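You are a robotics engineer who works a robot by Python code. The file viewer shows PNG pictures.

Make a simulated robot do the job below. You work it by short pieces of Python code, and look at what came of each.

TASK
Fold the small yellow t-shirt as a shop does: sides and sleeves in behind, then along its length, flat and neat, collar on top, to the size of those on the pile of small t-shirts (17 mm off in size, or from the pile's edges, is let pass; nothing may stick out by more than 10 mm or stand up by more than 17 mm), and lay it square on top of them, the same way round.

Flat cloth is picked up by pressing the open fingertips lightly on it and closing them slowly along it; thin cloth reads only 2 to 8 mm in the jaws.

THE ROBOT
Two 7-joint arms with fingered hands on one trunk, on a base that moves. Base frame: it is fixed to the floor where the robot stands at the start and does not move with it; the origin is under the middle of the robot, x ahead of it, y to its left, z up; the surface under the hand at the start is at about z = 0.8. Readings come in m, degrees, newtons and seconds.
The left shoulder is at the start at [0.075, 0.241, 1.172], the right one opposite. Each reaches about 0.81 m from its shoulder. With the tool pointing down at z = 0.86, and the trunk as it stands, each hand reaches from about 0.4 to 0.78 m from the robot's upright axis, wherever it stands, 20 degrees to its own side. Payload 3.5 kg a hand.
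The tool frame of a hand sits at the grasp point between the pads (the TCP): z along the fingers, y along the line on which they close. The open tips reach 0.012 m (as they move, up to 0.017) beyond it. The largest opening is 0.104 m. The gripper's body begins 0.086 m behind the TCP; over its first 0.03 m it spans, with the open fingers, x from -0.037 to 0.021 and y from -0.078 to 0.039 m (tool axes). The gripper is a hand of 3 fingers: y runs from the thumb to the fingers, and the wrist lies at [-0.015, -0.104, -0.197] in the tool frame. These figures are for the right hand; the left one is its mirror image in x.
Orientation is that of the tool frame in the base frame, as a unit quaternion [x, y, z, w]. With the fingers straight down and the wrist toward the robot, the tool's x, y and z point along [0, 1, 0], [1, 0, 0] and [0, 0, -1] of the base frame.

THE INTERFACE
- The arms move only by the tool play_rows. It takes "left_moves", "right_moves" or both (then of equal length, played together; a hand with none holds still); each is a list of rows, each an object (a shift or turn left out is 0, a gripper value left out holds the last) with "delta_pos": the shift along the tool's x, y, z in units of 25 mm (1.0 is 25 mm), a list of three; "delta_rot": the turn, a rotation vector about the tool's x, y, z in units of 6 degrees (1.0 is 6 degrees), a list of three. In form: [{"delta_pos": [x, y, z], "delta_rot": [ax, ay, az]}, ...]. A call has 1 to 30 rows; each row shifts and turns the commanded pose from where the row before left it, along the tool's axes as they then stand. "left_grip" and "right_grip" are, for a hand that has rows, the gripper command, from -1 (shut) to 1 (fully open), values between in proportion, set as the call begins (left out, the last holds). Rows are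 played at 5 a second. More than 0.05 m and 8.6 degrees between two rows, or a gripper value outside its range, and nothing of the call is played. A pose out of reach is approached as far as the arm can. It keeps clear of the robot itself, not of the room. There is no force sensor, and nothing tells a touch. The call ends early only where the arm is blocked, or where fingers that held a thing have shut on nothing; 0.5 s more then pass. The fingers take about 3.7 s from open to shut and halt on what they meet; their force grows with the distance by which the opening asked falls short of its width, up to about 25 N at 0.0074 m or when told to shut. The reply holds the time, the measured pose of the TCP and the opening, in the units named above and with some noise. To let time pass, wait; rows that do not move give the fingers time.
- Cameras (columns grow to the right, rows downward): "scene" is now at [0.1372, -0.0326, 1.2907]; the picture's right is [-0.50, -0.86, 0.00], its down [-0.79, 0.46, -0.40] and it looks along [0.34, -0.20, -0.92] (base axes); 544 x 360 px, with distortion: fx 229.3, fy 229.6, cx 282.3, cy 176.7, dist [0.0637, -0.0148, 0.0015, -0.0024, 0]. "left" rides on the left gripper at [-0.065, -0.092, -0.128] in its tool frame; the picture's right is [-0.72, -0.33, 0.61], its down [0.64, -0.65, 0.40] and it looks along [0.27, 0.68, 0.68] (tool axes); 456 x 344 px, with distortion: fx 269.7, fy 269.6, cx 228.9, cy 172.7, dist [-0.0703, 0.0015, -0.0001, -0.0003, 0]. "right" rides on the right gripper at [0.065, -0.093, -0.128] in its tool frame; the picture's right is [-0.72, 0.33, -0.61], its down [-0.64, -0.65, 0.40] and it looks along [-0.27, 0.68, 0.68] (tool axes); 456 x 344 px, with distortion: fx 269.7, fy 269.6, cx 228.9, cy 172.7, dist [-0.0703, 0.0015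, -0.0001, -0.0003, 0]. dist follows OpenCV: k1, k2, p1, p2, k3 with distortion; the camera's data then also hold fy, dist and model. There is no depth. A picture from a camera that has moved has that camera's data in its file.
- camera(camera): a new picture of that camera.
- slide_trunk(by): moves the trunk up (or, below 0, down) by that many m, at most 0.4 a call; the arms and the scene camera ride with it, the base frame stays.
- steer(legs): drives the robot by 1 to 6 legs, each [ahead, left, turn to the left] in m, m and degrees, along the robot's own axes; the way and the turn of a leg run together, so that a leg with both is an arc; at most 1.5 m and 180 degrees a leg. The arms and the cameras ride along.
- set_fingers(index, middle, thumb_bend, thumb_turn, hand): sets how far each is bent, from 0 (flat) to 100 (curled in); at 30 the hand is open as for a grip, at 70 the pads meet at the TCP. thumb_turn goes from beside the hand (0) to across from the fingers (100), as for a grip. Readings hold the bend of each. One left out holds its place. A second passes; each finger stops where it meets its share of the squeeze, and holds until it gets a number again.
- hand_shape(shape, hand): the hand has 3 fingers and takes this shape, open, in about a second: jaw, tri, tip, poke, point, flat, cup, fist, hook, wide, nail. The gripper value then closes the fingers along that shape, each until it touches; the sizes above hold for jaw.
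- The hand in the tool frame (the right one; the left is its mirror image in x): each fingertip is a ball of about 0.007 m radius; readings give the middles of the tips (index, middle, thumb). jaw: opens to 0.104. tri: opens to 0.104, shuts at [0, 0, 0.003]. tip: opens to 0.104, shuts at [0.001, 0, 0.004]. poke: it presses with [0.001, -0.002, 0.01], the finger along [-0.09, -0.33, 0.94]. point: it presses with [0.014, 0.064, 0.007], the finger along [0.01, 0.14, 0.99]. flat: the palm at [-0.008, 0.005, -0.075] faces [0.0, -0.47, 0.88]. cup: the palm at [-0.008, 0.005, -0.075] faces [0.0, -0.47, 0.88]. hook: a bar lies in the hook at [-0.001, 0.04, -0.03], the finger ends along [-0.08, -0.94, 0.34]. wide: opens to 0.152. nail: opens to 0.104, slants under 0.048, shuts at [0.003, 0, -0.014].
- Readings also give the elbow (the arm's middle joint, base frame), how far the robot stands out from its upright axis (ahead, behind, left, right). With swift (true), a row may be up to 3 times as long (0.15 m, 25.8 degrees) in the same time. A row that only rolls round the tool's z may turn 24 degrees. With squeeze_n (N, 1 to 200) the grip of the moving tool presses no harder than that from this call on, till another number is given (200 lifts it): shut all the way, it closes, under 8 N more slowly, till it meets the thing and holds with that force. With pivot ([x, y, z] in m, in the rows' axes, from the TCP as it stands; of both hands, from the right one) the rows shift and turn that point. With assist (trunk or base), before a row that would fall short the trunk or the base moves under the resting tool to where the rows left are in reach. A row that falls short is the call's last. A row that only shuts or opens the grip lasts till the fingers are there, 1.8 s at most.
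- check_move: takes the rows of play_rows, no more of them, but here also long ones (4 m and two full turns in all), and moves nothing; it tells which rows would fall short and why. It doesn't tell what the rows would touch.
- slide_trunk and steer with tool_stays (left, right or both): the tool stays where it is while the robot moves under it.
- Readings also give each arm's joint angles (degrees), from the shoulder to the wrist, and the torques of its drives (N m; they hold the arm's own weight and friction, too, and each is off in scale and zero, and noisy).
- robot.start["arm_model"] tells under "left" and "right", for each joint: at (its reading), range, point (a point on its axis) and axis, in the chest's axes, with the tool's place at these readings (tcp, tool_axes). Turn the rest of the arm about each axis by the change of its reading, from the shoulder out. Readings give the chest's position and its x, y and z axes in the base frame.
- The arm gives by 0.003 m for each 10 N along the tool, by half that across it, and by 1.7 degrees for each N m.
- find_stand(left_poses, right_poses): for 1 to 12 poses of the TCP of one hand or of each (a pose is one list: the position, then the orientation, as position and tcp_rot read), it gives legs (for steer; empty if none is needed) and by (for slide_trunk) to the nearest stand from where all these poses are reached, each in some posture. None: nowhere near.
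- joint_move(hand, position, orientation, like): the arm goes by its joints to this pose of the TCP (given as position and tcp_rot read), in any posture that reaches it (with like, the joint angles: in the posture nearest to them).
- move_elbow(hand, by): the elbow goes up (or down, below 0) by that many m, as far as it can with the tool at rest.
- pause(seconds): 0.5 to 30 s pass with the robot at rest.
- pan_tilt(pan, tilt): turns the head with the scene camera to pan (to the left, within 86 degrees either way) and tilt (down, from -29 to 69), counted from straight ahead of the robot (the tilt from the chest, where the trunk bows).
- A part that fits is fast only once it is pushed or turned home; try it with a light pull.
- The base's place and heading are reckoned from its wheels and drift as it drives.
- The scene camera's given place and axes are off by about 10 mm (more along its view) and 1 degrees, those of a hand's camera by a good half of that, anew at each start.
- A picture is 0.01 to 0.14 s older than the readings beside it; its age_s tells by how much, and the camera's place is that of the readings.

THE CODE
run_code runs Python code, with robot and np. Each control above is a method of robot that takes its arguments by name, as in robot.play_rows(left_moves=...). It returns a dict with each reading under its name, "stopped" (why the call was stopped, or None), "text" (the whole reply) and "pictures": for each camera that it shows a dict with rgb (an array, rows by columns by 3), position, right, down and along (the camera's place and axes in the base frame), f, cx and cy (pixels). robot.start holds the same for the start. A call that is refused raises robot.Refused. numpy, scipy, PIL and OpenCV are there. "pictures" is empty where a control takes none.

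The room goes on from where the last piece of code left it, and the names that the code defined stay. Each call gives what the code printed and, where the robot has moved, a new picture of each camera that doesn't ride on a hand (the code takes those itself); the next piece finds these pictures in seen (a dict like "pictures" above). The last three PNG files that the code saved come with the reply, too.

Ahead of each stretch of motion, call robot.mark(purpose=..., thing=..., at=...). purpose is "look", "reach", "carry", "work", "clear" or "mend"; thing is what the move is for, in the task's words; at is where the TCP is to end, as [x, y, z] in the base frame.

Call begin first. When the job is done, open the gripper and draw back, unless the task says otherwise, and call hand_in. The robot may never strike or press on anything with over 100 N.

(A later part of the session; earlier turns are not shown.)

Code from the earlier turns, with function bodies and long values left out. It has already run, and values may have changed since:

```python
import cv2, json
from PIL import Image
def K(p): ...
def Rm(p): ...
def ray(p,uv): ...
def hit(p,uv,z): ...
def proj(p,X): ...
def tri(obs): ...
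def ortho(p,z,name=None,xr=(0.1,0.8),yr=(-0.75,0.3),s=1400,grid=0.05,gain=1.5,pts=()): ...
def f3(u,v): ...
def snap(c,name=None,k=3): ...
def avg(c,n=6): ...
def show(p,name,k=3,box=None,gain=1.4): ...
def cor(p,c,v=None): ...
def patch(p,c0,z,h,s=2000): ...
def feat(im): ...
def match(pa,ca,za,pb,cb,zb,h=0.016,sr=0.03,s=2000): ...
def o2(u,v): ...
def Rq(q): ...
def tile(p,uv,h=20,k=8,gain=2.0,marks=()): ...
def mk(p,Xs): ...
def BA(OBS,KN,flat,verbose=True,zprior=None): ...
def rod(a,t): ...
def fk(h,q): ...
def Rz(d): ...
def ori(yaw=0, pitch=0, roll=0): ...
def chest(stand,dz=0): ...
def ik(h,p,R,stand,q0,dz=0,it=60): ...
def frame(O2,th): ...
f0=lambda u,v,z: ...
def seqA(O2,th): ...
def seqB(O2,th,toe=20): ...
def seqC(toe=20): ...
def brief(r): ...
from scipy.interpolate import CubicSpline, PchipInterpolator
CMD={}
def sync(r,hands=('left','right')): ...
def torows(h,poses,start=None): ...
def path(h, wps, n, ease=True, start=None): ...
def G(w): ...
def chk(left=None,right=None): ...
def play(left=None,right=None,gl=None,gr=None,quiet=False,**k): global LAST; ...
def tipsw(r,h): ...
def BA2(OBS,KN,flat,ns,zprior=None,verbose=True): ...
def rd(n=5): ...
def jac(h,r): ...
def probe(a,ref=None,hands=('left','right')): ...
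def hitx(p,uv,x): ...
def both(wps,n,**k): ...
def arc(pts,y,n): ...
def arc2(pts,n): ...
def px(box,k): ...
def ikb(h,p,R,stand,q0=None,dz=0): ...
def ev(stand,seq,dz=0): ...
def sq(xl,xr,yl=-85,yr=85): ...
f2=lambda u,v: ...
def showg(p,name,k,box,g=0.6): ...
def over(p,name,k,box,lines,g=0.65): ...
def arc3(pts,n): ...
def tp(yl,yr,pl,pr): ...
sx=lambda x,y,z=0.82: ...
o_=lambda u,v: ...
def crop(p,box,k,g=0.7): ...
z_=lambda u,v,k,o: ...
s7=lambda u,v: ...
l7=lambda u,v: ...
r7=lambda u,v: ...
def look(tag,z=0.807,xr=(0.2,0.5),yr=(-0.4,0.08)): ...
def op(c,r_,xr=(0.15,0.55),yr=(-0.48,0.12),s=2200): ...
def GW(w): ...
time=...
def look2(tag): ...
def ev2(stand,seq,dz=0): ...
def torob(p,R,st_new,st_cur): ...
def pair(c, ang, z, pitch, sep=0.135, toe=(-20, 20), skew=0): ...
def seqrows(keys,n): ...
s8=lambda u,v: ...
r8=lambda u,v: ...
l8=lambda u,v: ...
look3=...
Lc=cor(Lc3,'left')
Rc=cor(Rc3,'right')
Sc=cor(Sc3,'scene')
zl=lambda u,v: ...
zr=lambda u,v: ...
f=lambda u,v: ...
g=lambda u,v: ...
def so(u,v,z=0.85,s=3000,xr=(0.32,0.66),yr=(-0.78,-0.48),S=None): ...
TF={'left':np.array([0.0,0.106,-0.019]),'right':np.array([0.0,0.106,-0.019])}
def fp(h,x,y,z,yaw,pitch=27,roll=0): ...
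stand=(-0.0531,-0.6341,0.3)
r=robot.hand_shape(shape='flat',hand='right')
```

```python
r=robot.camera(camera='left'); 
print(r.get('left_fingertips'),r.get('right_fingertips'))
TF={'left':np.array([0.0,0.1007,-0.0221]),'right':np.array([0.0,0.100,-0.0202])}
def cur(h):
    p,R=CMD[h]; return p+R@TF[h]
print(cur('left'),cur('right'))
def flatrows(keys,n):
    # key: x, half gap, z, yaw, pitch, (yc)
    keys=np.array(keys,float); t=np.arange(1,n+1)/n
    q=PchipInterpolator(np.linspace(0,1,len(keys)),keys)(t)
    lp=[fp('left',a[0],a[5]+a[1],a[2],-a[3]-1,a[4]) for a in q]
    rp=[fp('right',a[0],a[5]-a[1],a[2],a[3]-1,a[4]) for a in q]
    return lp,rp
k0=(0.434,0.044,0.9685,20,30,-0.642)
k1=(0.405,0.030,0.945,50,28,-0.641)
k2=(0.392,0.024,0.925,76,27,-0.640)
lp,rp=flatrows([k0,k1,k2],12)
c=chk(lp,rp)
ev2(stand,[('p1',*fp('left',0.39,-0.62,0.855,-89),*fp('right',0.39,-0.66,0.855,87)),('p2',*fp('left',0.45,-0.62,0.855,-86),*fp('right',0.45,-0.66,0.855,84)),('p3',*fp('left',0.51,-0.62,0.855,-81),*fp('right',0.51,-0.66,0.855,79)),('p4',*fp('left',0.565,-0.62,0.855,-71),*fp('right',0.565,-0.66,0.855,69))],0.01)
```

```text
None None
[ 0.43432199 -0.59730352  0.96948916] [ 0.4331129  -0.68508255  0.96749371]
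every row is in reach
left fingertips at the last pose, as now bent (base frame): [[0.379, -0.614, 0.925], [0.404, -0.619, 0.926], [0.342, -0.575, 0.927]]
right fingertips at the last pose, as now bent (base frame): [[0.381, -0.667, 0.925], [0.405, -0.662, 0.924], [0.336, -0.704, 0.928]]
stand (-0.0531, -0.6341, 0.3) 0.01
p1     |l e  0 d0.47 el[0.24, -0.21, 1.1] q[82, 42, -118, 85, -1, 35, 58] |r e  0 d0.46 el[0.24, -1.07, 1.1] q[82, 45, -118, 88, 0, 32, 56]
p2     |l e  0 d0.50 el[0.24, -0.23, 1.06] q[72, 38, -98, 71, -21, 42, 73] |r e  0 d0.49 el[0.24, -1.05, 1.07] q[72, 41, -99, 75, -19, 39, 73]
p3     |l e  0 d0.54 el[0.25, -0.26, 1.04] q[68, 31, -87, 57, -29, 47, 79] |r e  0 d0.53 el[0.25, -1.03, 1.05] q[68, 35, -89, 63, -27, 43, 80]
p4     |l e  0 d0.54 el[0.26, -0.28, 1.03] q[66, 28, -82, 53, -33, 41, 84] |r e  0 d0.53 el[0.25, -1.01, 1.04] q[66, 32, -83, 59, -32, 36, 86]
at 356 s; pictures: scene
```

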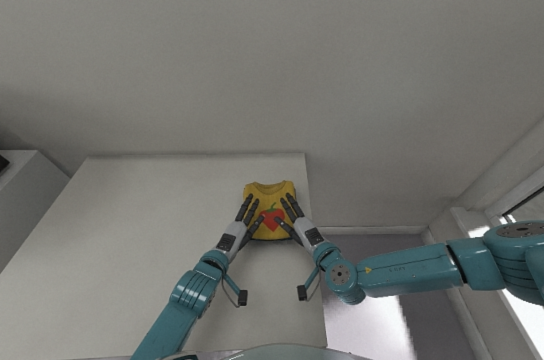

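```python
robot.mark(purpose='reach',thing='small yellow t-shirt',at=[float(v) for v in lp[-1][0]])
r=play(lp,rp,gl=1,gr=1,quiet=True)
if not r['stopped']:
    r=robot.slide_trunk(by=-0.20,tool_stays='both'); LAST=r; print(r['stopped']); brief(r); sync(r)
    print(r['text'])
    for h in ('left','right'): print(h,np.round(tipsw(r,h),4))
    time.sleep(0.3)
    look3('c5',0.86)
```

```text
left pos [0.375, -0.5383, 0.8596] err mm [0.9 0.1 0. ] deg [-0.2 -0.1 -0.1] w 0.0
right pos [0.3717, -0.741, 0.8625] err mm [0.4 0.2 0.9] deg [ 0.2 -0.1 -0. ] w 0.0
NOTE ["left joints allow a turn about the tool's z of: [40.0, -110.0]", "right joints allow a turn about the tool's z of: [40.0, -50.0]"]
None
t 363.8 stopped None base [-0.0531, -0.6341, 0.3] chest [-0.0005, -0.6341, 1.1854]
  left [0.3747, -0.5387, 0.86] [0.965, 0.11, 0.028, 0.234] w 0.0 q [91.5, 53.2, -120.9, 108.9, 5.4, 14.7, 59.4] elb [0.216, -0.166, 1.144]
     tips [[-0.0117, 0.0959, -0.0243], [0.0111, 0.1055, -0.02], [-0.0403, 0.0561, -0.0471]] bend [0.0, 0.0, 70.0, 0.0] tq [5.57, -1.23, 8.26, 0.79, 0.36, 0.76, 0.18]
  right [0.3721, -0.7417, 0.8628] [0.127, 0.964, 0.231, 0.031] w 0.0 q [34.0, 52.4, -46.7, 111.2, -80.0, 38.9, 126.3] elb [0.125, -1.101, 1.01]
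     tips [[0.0121, 0.0981, -0.0257], [-0.0113, 0.106, -0.0196], [0.04, 0.0555, -0.0465]] bend [0.0, 0.0, 71.0, 0.0] tq [8.28, 4.25, 4.5, 2.78, 0.63, -0.37, -0.04]
t: 363.8
left_position: [0.3747, -0.5387, 0.86]
left_tcp_rot: [0.965, 0.11, 0.028, 0.234]
left_gripper_width: 0.0
left_shape: flat
left_bend: [0.0, 0.0, 70.0, 0.0]
left_fingertips: [[-0.0117, 0.0959, -0.0243], [0.0111, 0.1055, -0.02], [-0.0403, 0.0561, -0.0471]]
left_joint angles: [91.5, 53.2, -120.9, 108.9, 5.4, 14.7, 59.4]
left_joint torques: [5.57, -1.23, 8.26, 0.79, 0.36, 0.76, 0.18]
left_elbow: [0.216, -0.166, 1.144]
right_position: [0.3721, -0.7417, 0.8628]
right_tcp_rot: [0.127, 0.964, 0.231, 0.031]
right_gripper_width: 0.0
right_shape: flat
right_bend: [0.0, 0.0, 71.0, 0.0]
right_fingertips: [[0.0121, 0.0981, -0.0257], [-0.0113, 0.106, -0.0196], [0.04, 0.0555, -0.0465]]
right_joint angles: [34.0, 52.4, -46.7, 111.2, -80.0, 38.9, 126.3]
right_joint torques: [8.28, 4.25, 4.5, 2.78, 0.63, -0.37, -0.04]
right_elbow: [0.125, -1.101, 1.01]
trunk travel left (down, up): [-0.279, 0.475]
robot x, y, heading: [-0.0531, -0.6341, 0.3]
stands out: [0.47, 0.24, 0.54, 0.54]
chest position: [-0.0005, -0.6341, 1.1854]
chest axes: [[0.9895, 0.0014, -0.1446], [-0.0014, 1.0, 0.0], [0.1446, 0.0002, 0.9895]]
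head pan, tilt: [-5.1, 50.0]
left [[ 0.3799 -0.6136  0.9255]
 [ 0.4044 -0.6187  0.9262]
 [ 0.3417 -0.5754  0.9275]]
right [[ 0.38   -0.6653  0.9302]
 [ 0.4051 -0.6619  0.9283]
 [ 0.3408 -0.7039  0.9294]]
at 364 s; pictures: scene, b.png, a.png
```

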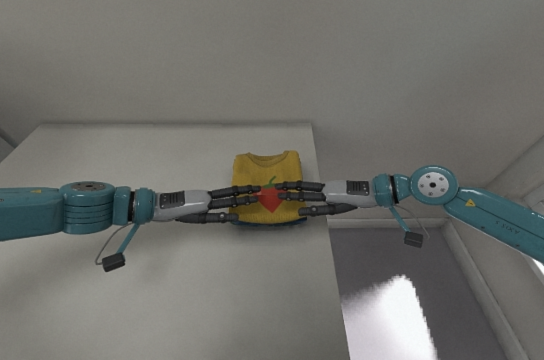

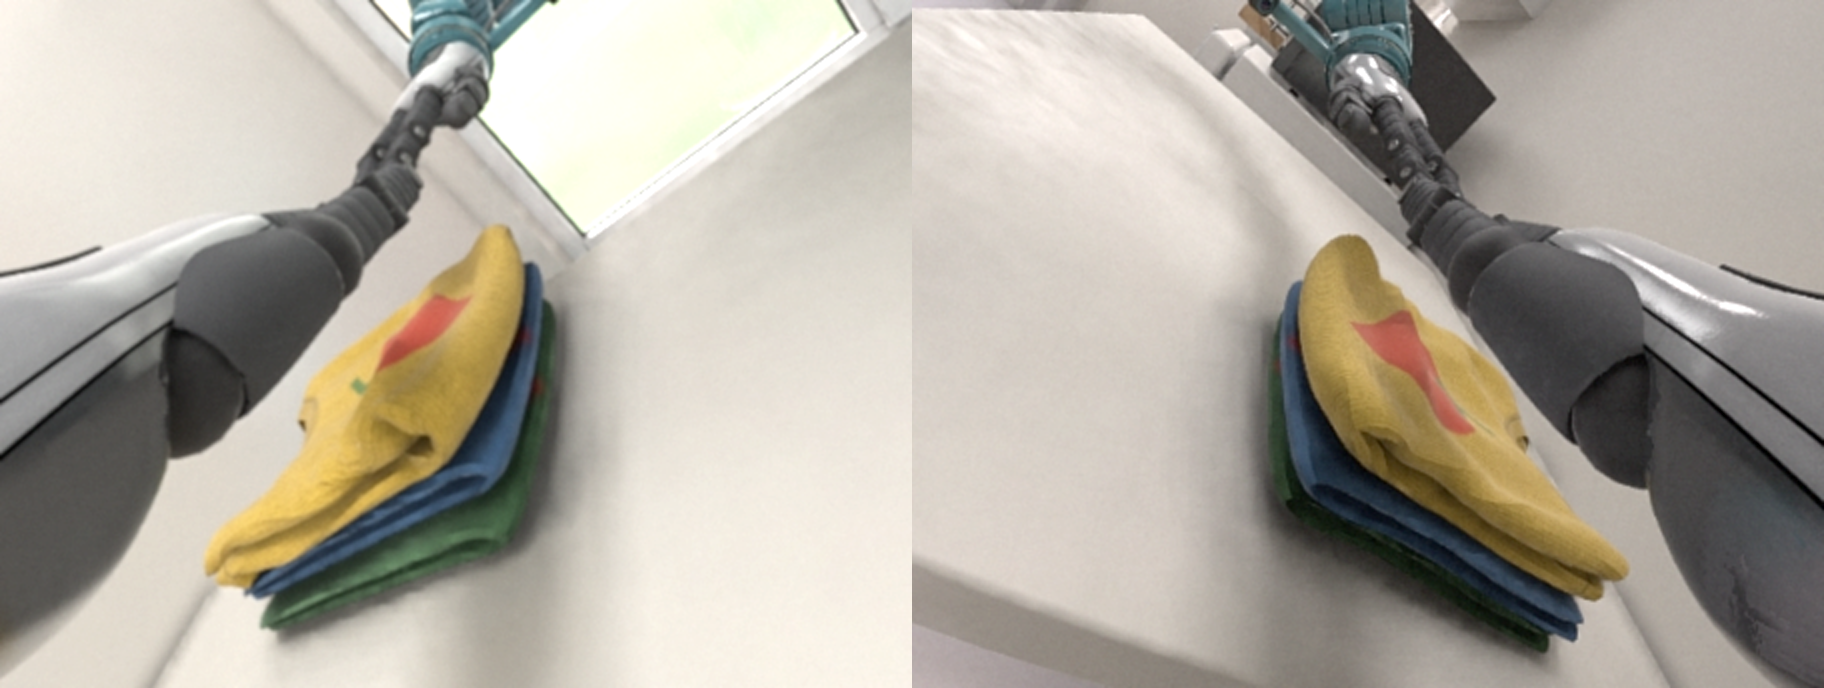

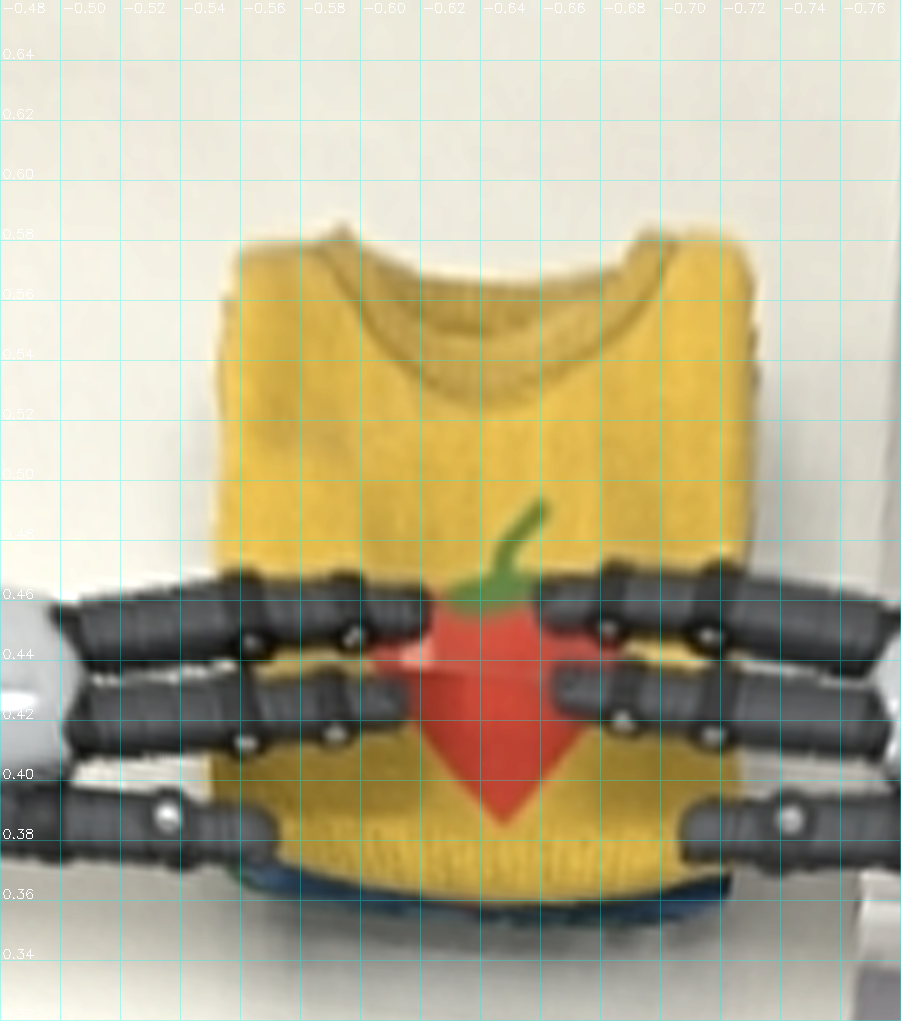

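```python
def upright(p,cam,target,fov=0.16,W=1300,H=620,g=0.8,lines=None,name=None):
    # re-project a camera picture to a level view toward target
    q=cor(p,cam); o=q['position']; d=np.array(target)-o; D=np.linalg.norm(d); d/=D
    rt=np.cross(d,[0,0,1]); rt/=np.linalg.norm(rt); dn=np.cross(d,rt)
    F=W/2/(fov/D)
    u,v=np.meshgrid(np.arange(W)-W/2,np.arange(H)-H/2)
    X=o+(d+u[...,None]/F*rt+v[...,None]/F*dn)*D
    uv=proj(q,X.reshape(-1,3)).astype(np.float32).reshape(H,W,2)
    a=cv2.remap(p['rgb'].astype(np.float32),uv[...,0],uv[...,1],cv2.INTER_CUBIC)/255
    im=(np.clip(a*1.5,0,1)**g*255).astype(np.uint8).copy()
    def P(Xw):
        c=np.array(Xw)-o; return (int(W/2+F*(c@rt)/(c@d)),int(H/2+F*(c@dn)/(c@d)))
    for a_,b_,col in (lines or []): cv2.line(im,P(a_),P(b_),col,1,cv2.LINE_AA)
    UP[name or cam]=(q,lambda uu,vv:proj(q,o+(d+(uu-W/2)/F*rt+(vv-H/2)/F*dn)*D)[0])
    return im
UP={}
def sidelines(y):
    L=[((0.36,y,z),(0.61,y,z),c) for z,c in((0.801,(255,255,255)),(0.836,(0,255,255)),(0.854,(0,255,0)),(0.871,(255,0,0)))]
    L+=[((x,y,0.80),(x,y,0.88),(255,0,255)) for x in (0.38,0.48,0.58)]
    return L
Image.fromarray(upright(Lc5,'left',(0.45,-0.58,0.845),fov=0.13,lines=sidelines(-0.553),g=0.9)).save('a.png')
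Image.fromarray(upright(Rc5,'right',(0.45,-0.70,0.845),fov=0.13,lines=sidelines(-0.728))).save('b.png')
print(cor(Lc5,'left')['position'],cor(Rc5,'right')['position'])
```

```text
[ 0.27408677 -0.41341911  0.9284347 ] [ 0.26910292 -0.85931083  0.93845919]
at 364 s; pictures: a.png, b.png
```

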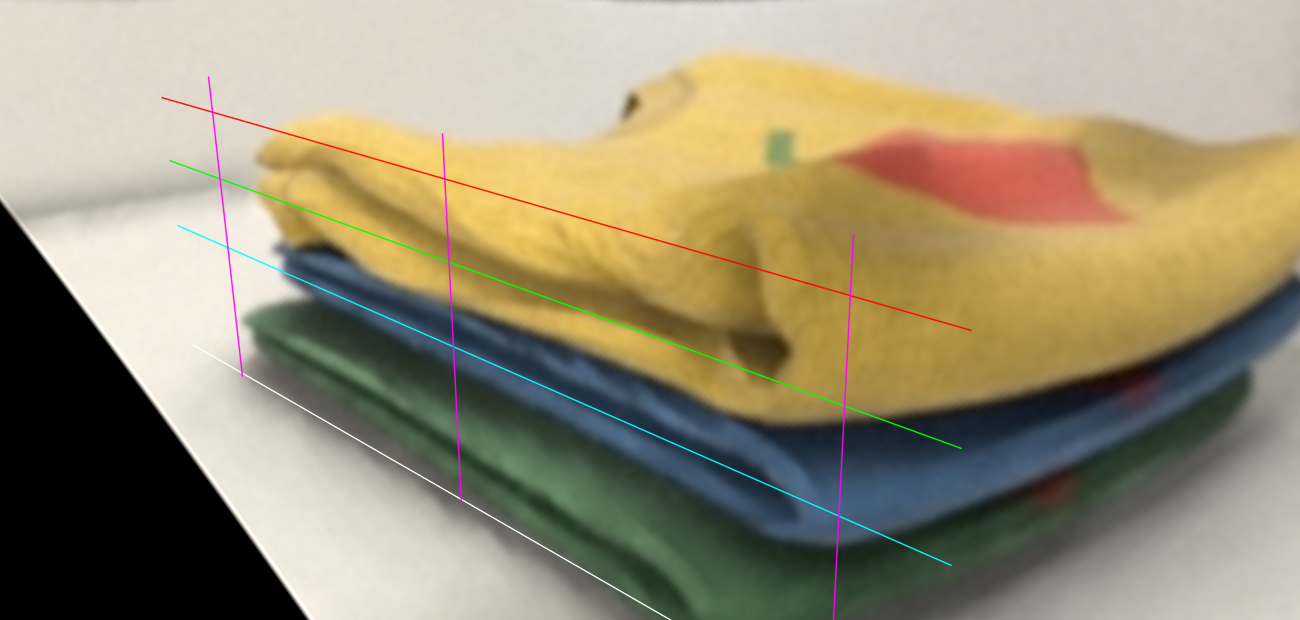

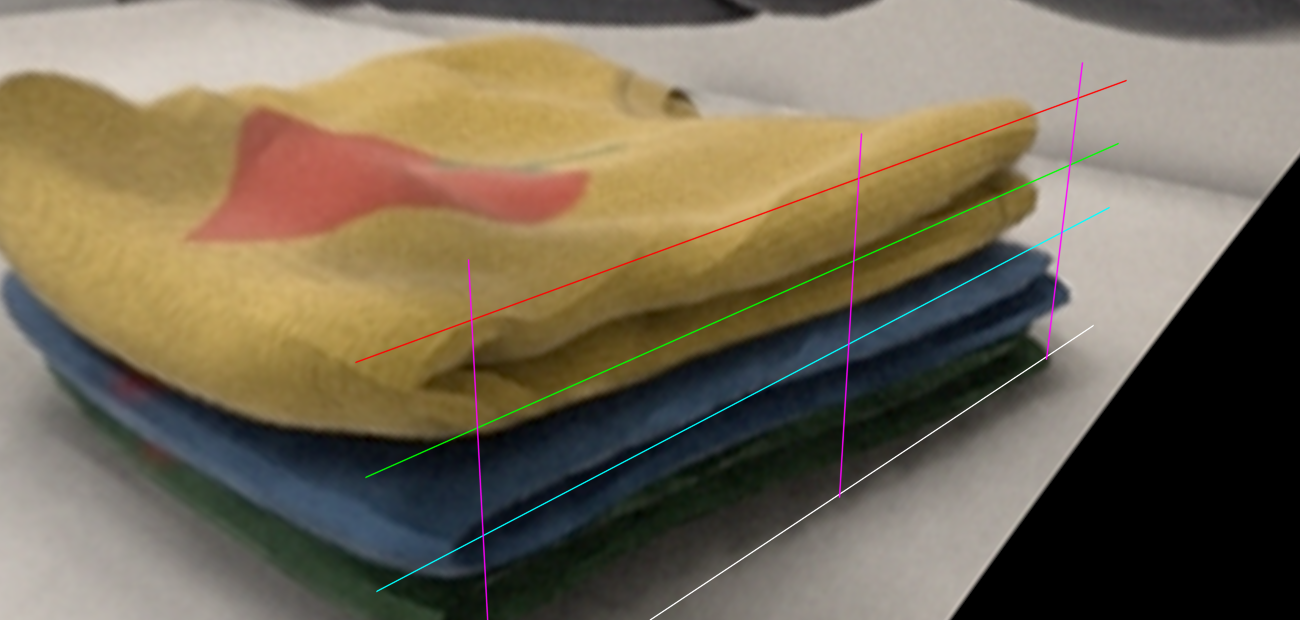

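```python
TF['right']=np.array([0.0,0.102,-0.0226])
print(cur('left'),cur('right'))
REF=LAST
k0=(0.392,0.024,0.927,76,27,-0.640)
k1=(0.384,0.019,0.897,87,27,-0.640)
k2=(0.387,0.018,0.878,88,27,-0.640)
k3=(0.391,0.018,0.865,88,27,-0.640)
lp,rp=flatrows([k0,k1,k2,k3],9)
c=chk(lp,rp)
if 'every row is in reach' in c['text']:
    robot.mark(purpose='work',thing='small yellow t-shirt',at=[float(v) for v in lp[-1][0]])
    r=play(lp,rp,quiet=True); probe(r,REF)
    time.sleep(0.3)
    look3('c6',0.86)
    Image.fromarray(np.vstack([upright(Lc6,'left',(0.45,-0.58,0.845),fov=0.15,H=500,lines=sidelines(-0.553),g=0.9),upright(Rc6,'right',(0.45,-0.70,0.845),fov=0.15,H=500,lines=sidelines(-0.728))])).save('c.png')
```

```text
[ 0.39244719 -0.61606405  0.92579317] [ 0.39294295 -0.66376941  0.92918641]
every row is in reach
left fingertips at the last pose, as now bent (base frame): [[0.378, -0.617, 0.864], [0.401, -0.627, 0.865], [0.349, -0.571, 0.867]]
right fingertips at the last pose, as now bent (base frame): [[0.379, -0.662, 0.865], [0.402, -0.654, 0.863], [0.348, -0.708, 0.865]]
left pos [0.3889, -0.5424, 0.799] err mm [-0.7 -0.1 -0.6] deg [0.  0.2 0.3] w 0.0
right pos [0.3868, -0.7385, 0.7974] err mm [ 0.   0.  -1.2] deg [ 0.2 -0.2  0.3] w 0.0
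NOTE ["left joints allow a turn about the tool's z of: [250.0, -210.0]", "right joints allow a turn about the tool's z of: [30.0, -250.0]"]
   left tipz [-24.3 -20.  -47.1] tipy [ 95.9 105.5  56.1] low [0.8572 0.8576 0.8595] dtq [ 0.87  0.82 -0.41 -0.24  0.15 -0.21 -0.01] Jz [ 0.37 -0.03  0.35  0.12  0.09  0.11  0.01]
   right tipz [-25.7 -19.6 -46.5] tipy [ 98.1 106.   55.5] low [0.858  0.8563 0.857 ] dtq [ 1.76 -0.73 -0.35  0.34  0.16  0.36 -0.02] Jz [ 0.37 -0.12  0.29  0.26  0.16 -0.03  0.01]
at 366 s; pictures: scene, b.png, a.png, c.png
```

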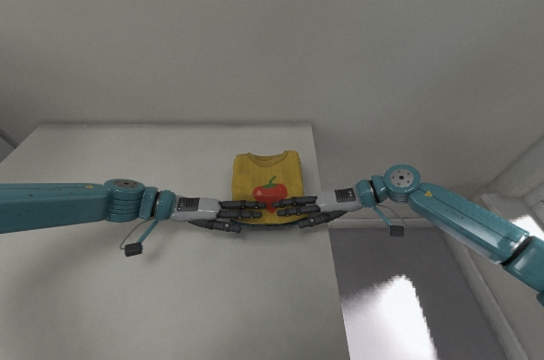

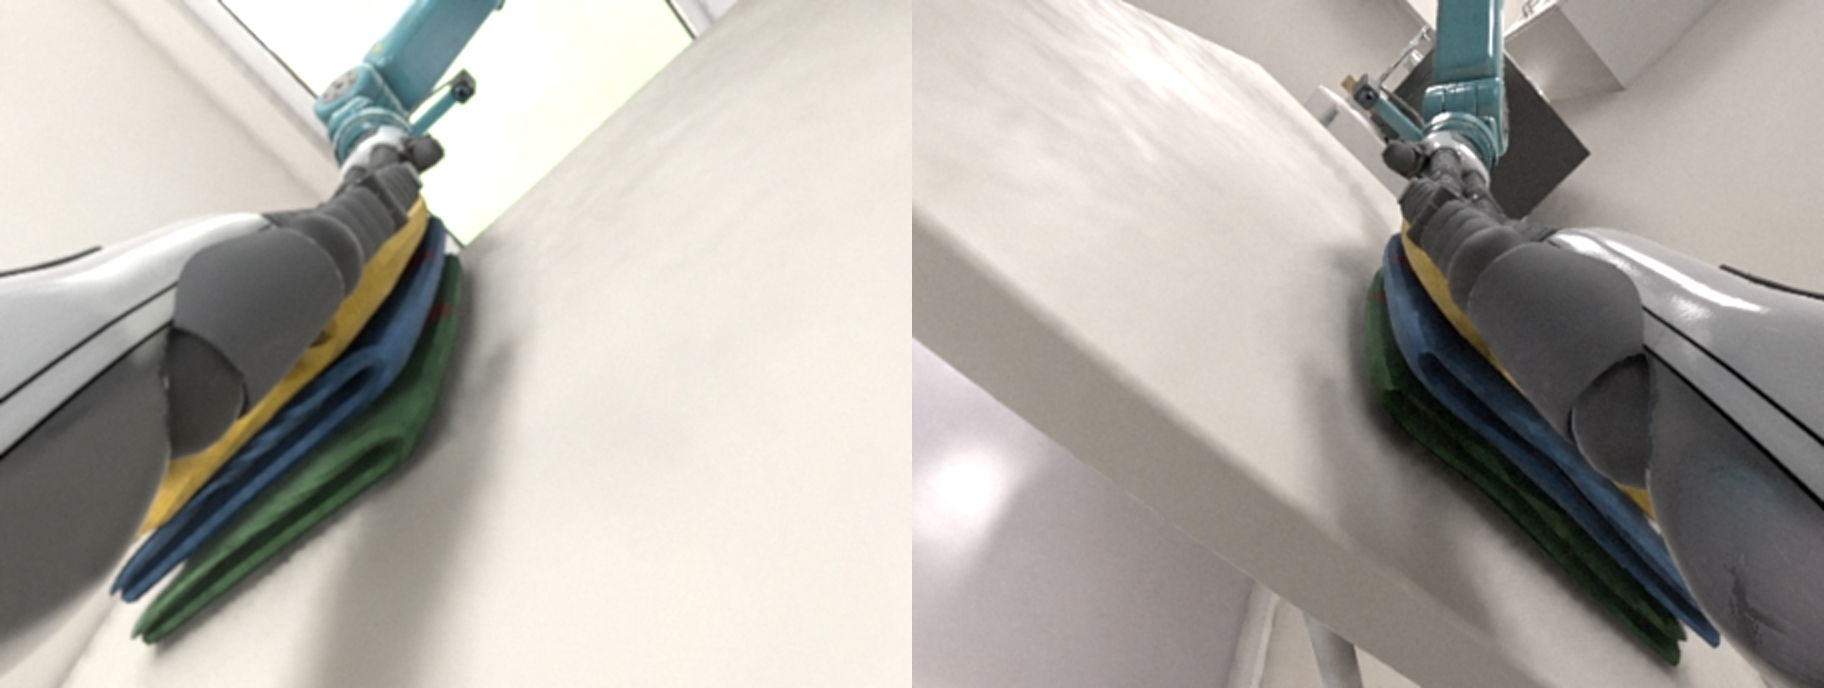

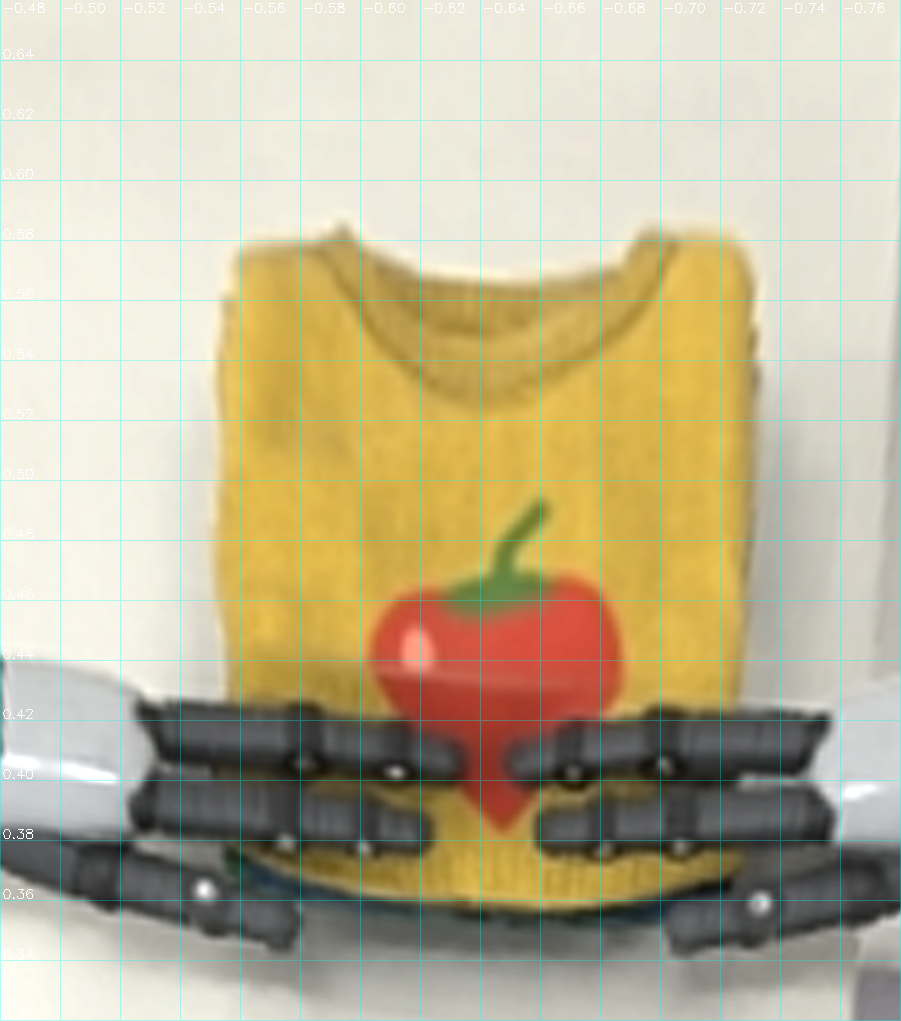

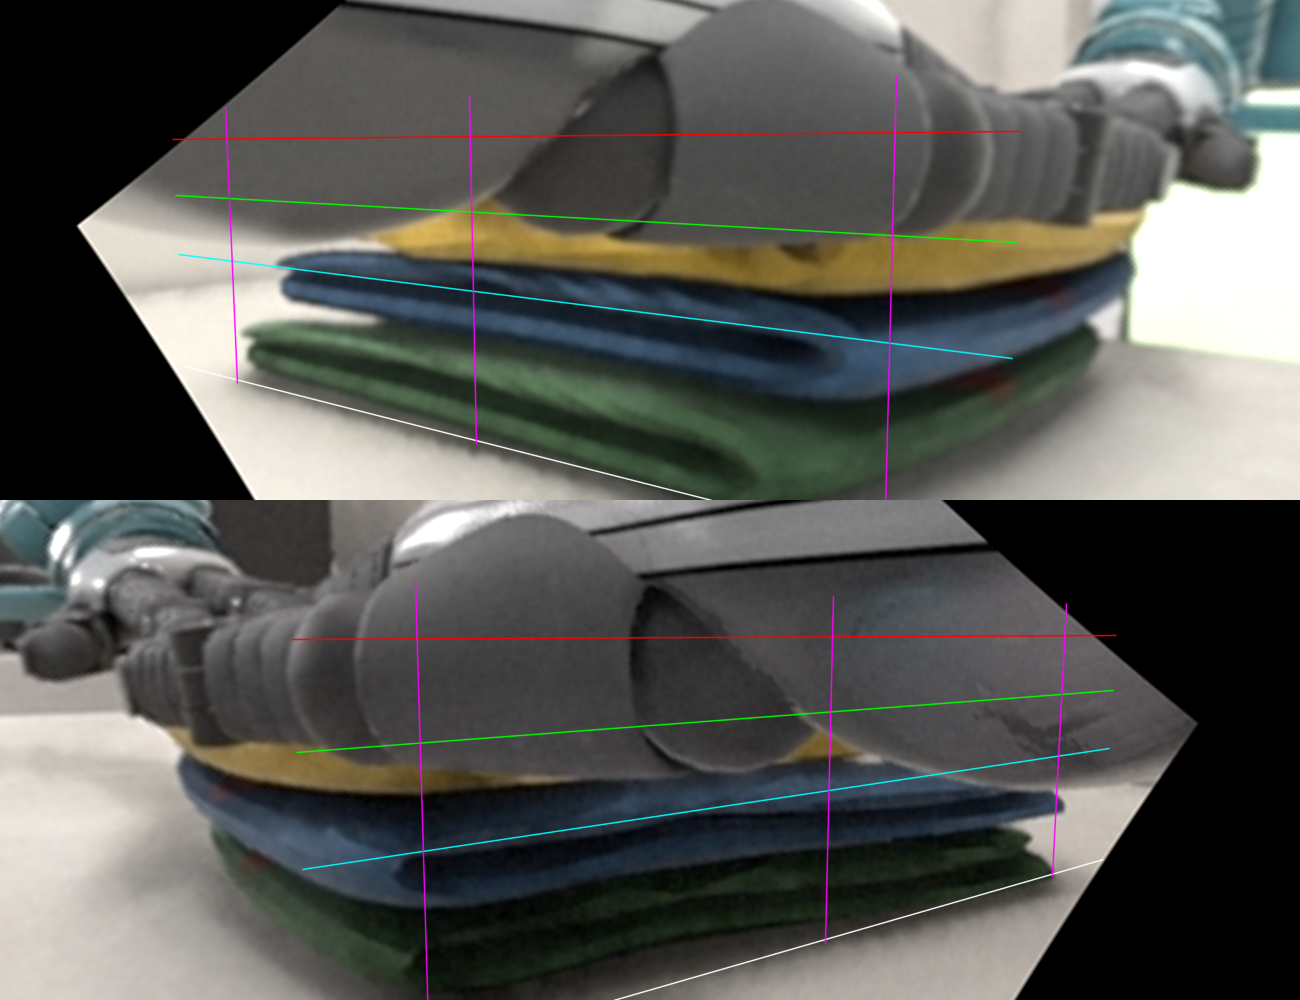

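```python
REF=LAST
k4=(0.392,0.018,0.861,88,27,-0.640)
lp,rp=flatrows([k3,k4],2)
r=play(lp,rp,quiet=True); probe(r,REF)
time.sleep(0.3)
look3('c7',0.86)
def sides(tag,name='c.png'):
    Image.fromarray(np.vstack([upright(globals()['L'+tag],'left',(0.46,-0.60,0.845),fov=0.16,H=500,lines=sidelines(-0.553),g=0.9),upright(globals()['R'+tag],'right',(0.46,-0.68,0.845),fov=0.16,H=500,lines=sidelines(-0.728))])).save(name)
sides('c7','b.png')
```

```text
left pos [0.3895, -0.5427, 0.795] err mm [-1.1 -0.4 -0.6] deg [0.  0.2 0.3] w 0.091
right pos [0.3877, -0.7386, 0.7942] err mm [-0.1 -0.1 -0.4] deg [ 0.2 -0.2  0.3] w 0.0
NOTE ["left joints allow a turn about the tool's z of: [250.0, -210.0]", "right joints allow a turn about the tool's z of: [30.0, -250.0]"]
   left tipz [-25.5 -19.4 -47.1] tipy [ 96.3 107.3  56.1] low [0.8544 0.8539 0.8555] dtq [ 0.05 -0.17 -0.32 -0.35 -0.04  0.02  0.  ] Jz [ 0.37 -0.04  0.35  0.12  0.09  0.11  0.01]
   right tipz [-25.7 -19.6 -46.5] tipy [ 98.1 106.   55.5] low [0.8548 0.8531 0.8538] dtq [-0.62  0.36 -0.64 -0.6  -0.12 -0.07  0.04] Jz [ 0.37 -0.12  0.29  0.26  0.16 -0.02  0.01]
at 368 s; pictures: scene, a.png, b.png
```

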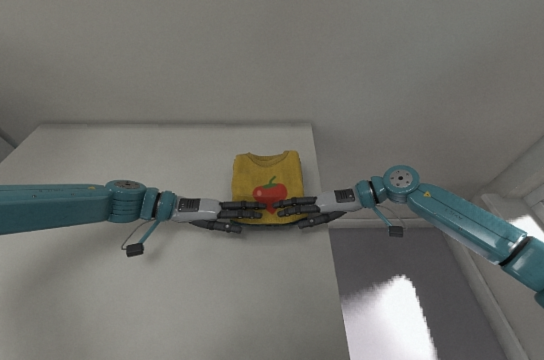

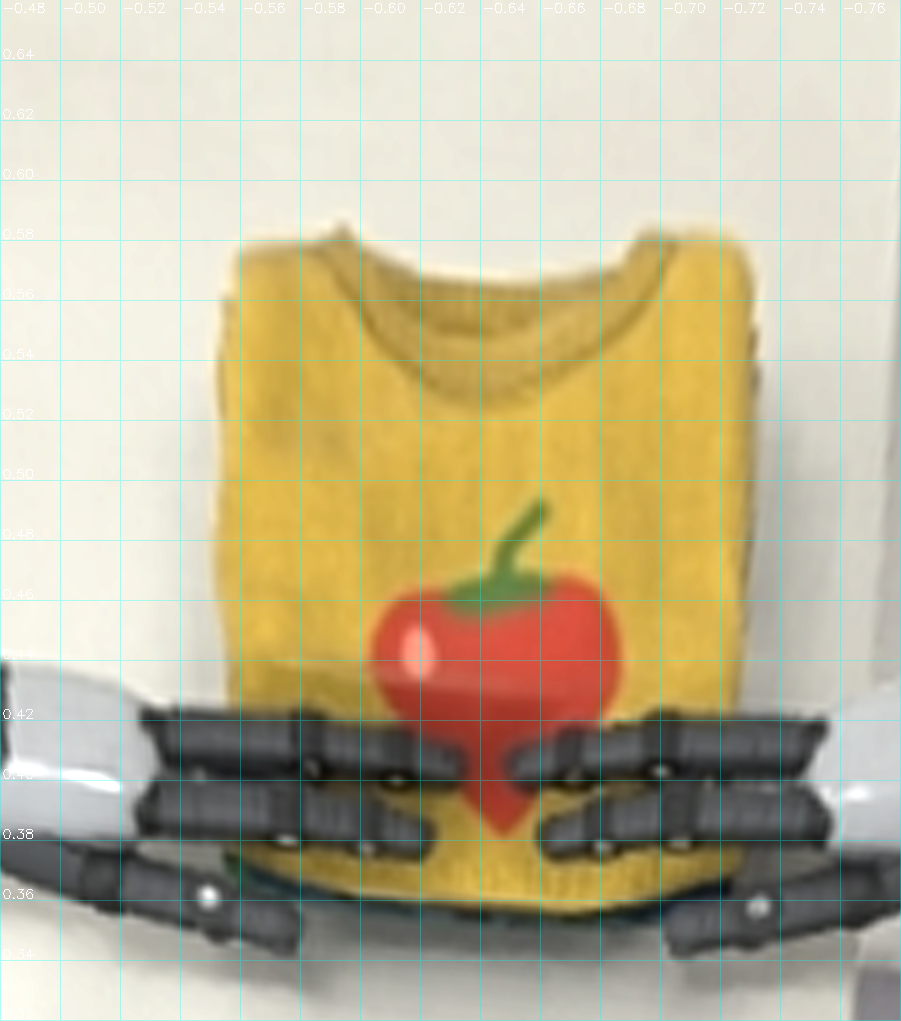

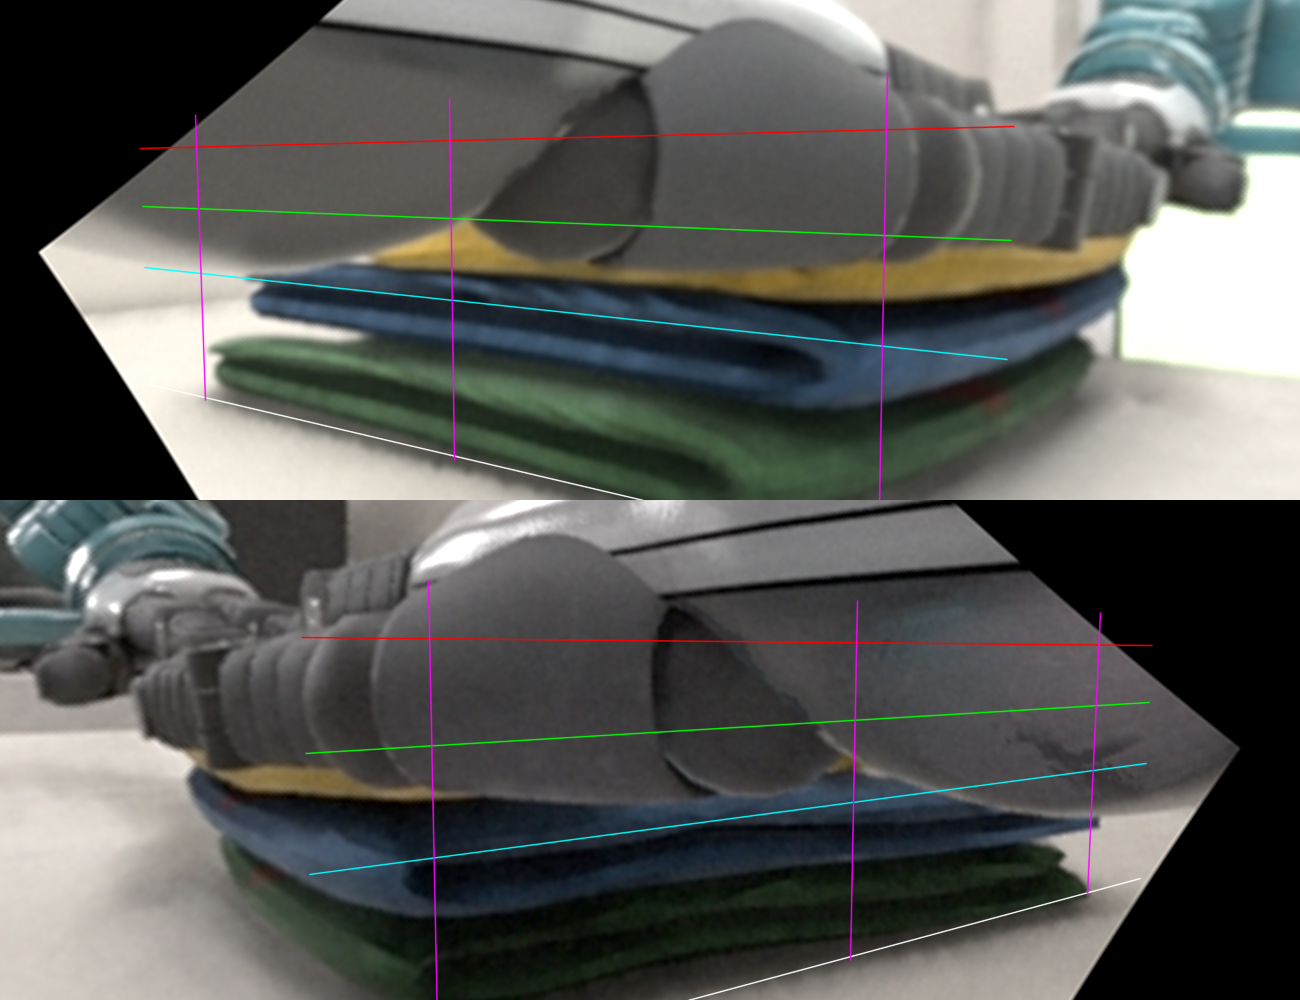

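```python
ka=(0.393,0.018,0.880,88,27,-0.640)
kb=(0.415,0.018,0.900,87,27,-0.640)
kc=(0.436,0.018,0.897,86,27,-0.640)
lp,rp=flatrows([k4,ka,kb,kc],6)
c=chk(lp,rp)
if 'every row is in reach' in c['text']:
    robot.mark(purpose='work',thing='small yellow t-shirt',at=[float(v) for v in fp('left',0.441,-0.622,0.862,-87)[0]])
    r=play(lp,rp,quiet=True); probe(r)
    time.sleep(0.3)
    look3('c8',0.86); sides('c8','b.png')
```

```text
every row is in reach
left fingertips at the last pose, as now bent (base frame): [[0.423, -0.617, 0.897], [0.447, -0.628, 0.897], [0.393, -0.573, 0.899]]
right fingertips at the last pose, as now bent (base frame): [[0.423, -0.664, 0.895], [0.447, -0.654, 0.895], [0.391, -0.707, 0.897]]
left pos [0.4313, -0.5417, 0.8312] err mm [-0.5  0.7 -0.4] deg [0.1 0.2 0.3] w 0.096
right pos [0.4285, -0.7382, 0.8297] err mm [-0.5  0.1 -0.9] deg [ 0.1 -0.1 -0.1] w 0.0
NOTE ["left joints allow a turn about the tool's z of: [260.0, -210.0]", "right joints allow a turn about the tool's z of: [30.0, -360.0]"]
   left tipz [-25.5 -19.4 -47.1] tipy [ 96.3 107.3  56.1] low [0.8905 0.8899 0.8917]
   right tipz [-21.2 -19.6 -46.5] tipy [ 94.5 106.   55.5] low [0.8846 0.8885 0.8893]
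at 370 s; pictures: scene, a.png, b.png
```

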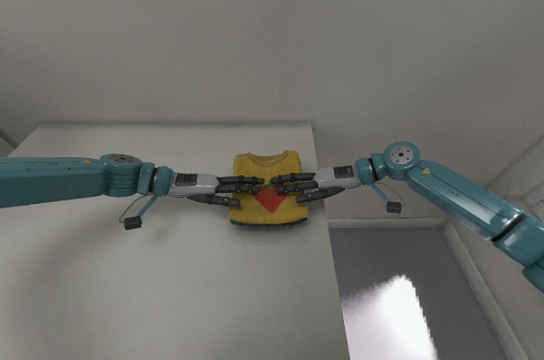

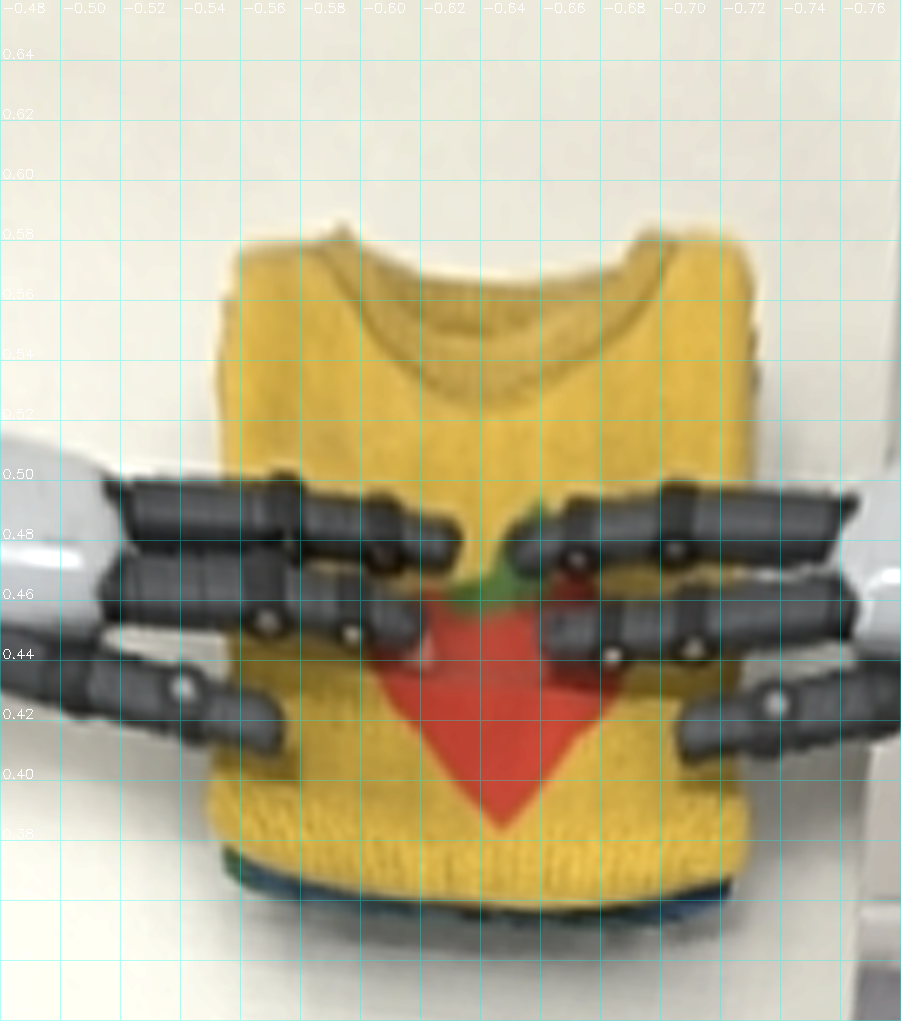

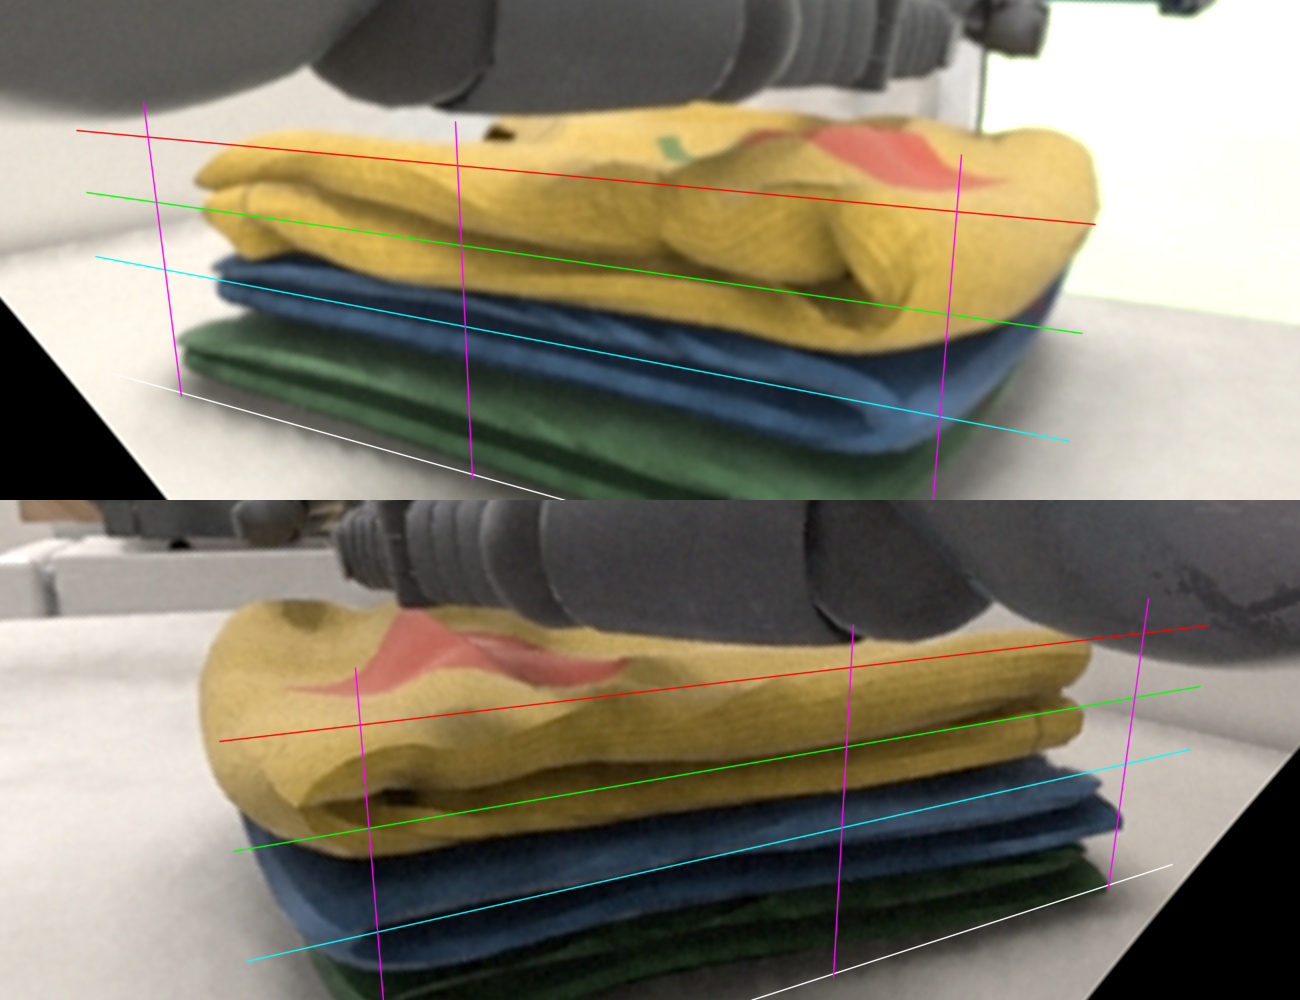

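```python
REF=LAST
kd=(0.432,0.018,0.880,86,27,-0.640)
ke=(0.438,0.018,0.869,86,27,-0.640)
kf=(0.443,0.018,0.862,86,27,-0.640)
lp,rp=flatrows([kc,kd,ke,kf],6)
c=chk(lp,rp)
if 'every row is in reach' in c['text']:
    r=play(lp,rp,quiet=True); probe(r,REF)
    time.sleep(0.3)
    look3('c9',0.86); sides('c9','b.png')
```

```text
every row is in reach
left fingertips at the last pose, as now bent (base frame): [[0.43, -0.617, 0.862], [0.454, -0.628, 0.862], [0.4, -0.573, 0.863]]
right fingertips at the last pose, as now bent (base frame): [[0.431, -0.663, 0.856], [0.454, -0.654, 0.86], [0.398, -0.706, 0.862]]
left pos [0.4381, -0.5418, 0.7963] err mm [-0.7  0.6 -0.3] deg [0.  0.2 0.1] w 0.096
right pos [0.4351, -0.7384, 0.795] err mm [-0.9 -0.1 -0.6] deg [ 0.3 -0.2 -0. ] w 0.0
NOTE ["left joints allow a turn about the tool's z of: [260.0, -220.0]", "right joints allow a turn about the tool's z of: [30.0, -360.0]"]
   left tipz [-25.5 -19.4 -46.9] tipy [ 96.3 107.3  54.7] low [0.8557 0.8552 0.856 ] dtq [-0.02  0.19 -0.89  0.34 -0.06 -0.34  0.02] Jz [ 0.42 -0.04  0.36  0.08  0.11  0.1   0.01]
   right tipz [-25.3 -19.6 -46.5] tipy [ 97.2 106.   55.5] low [0.8551 0.8541 0.8547] dtq [ 0.87 -0.02 -0.08  0.   -0.3  -0.13  0.16] Jz [ 0.42 -0.11  0.3   0.26  0.16 -0.02  0.01]
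at 372 s; pictures: scene, a.png, b.png
```

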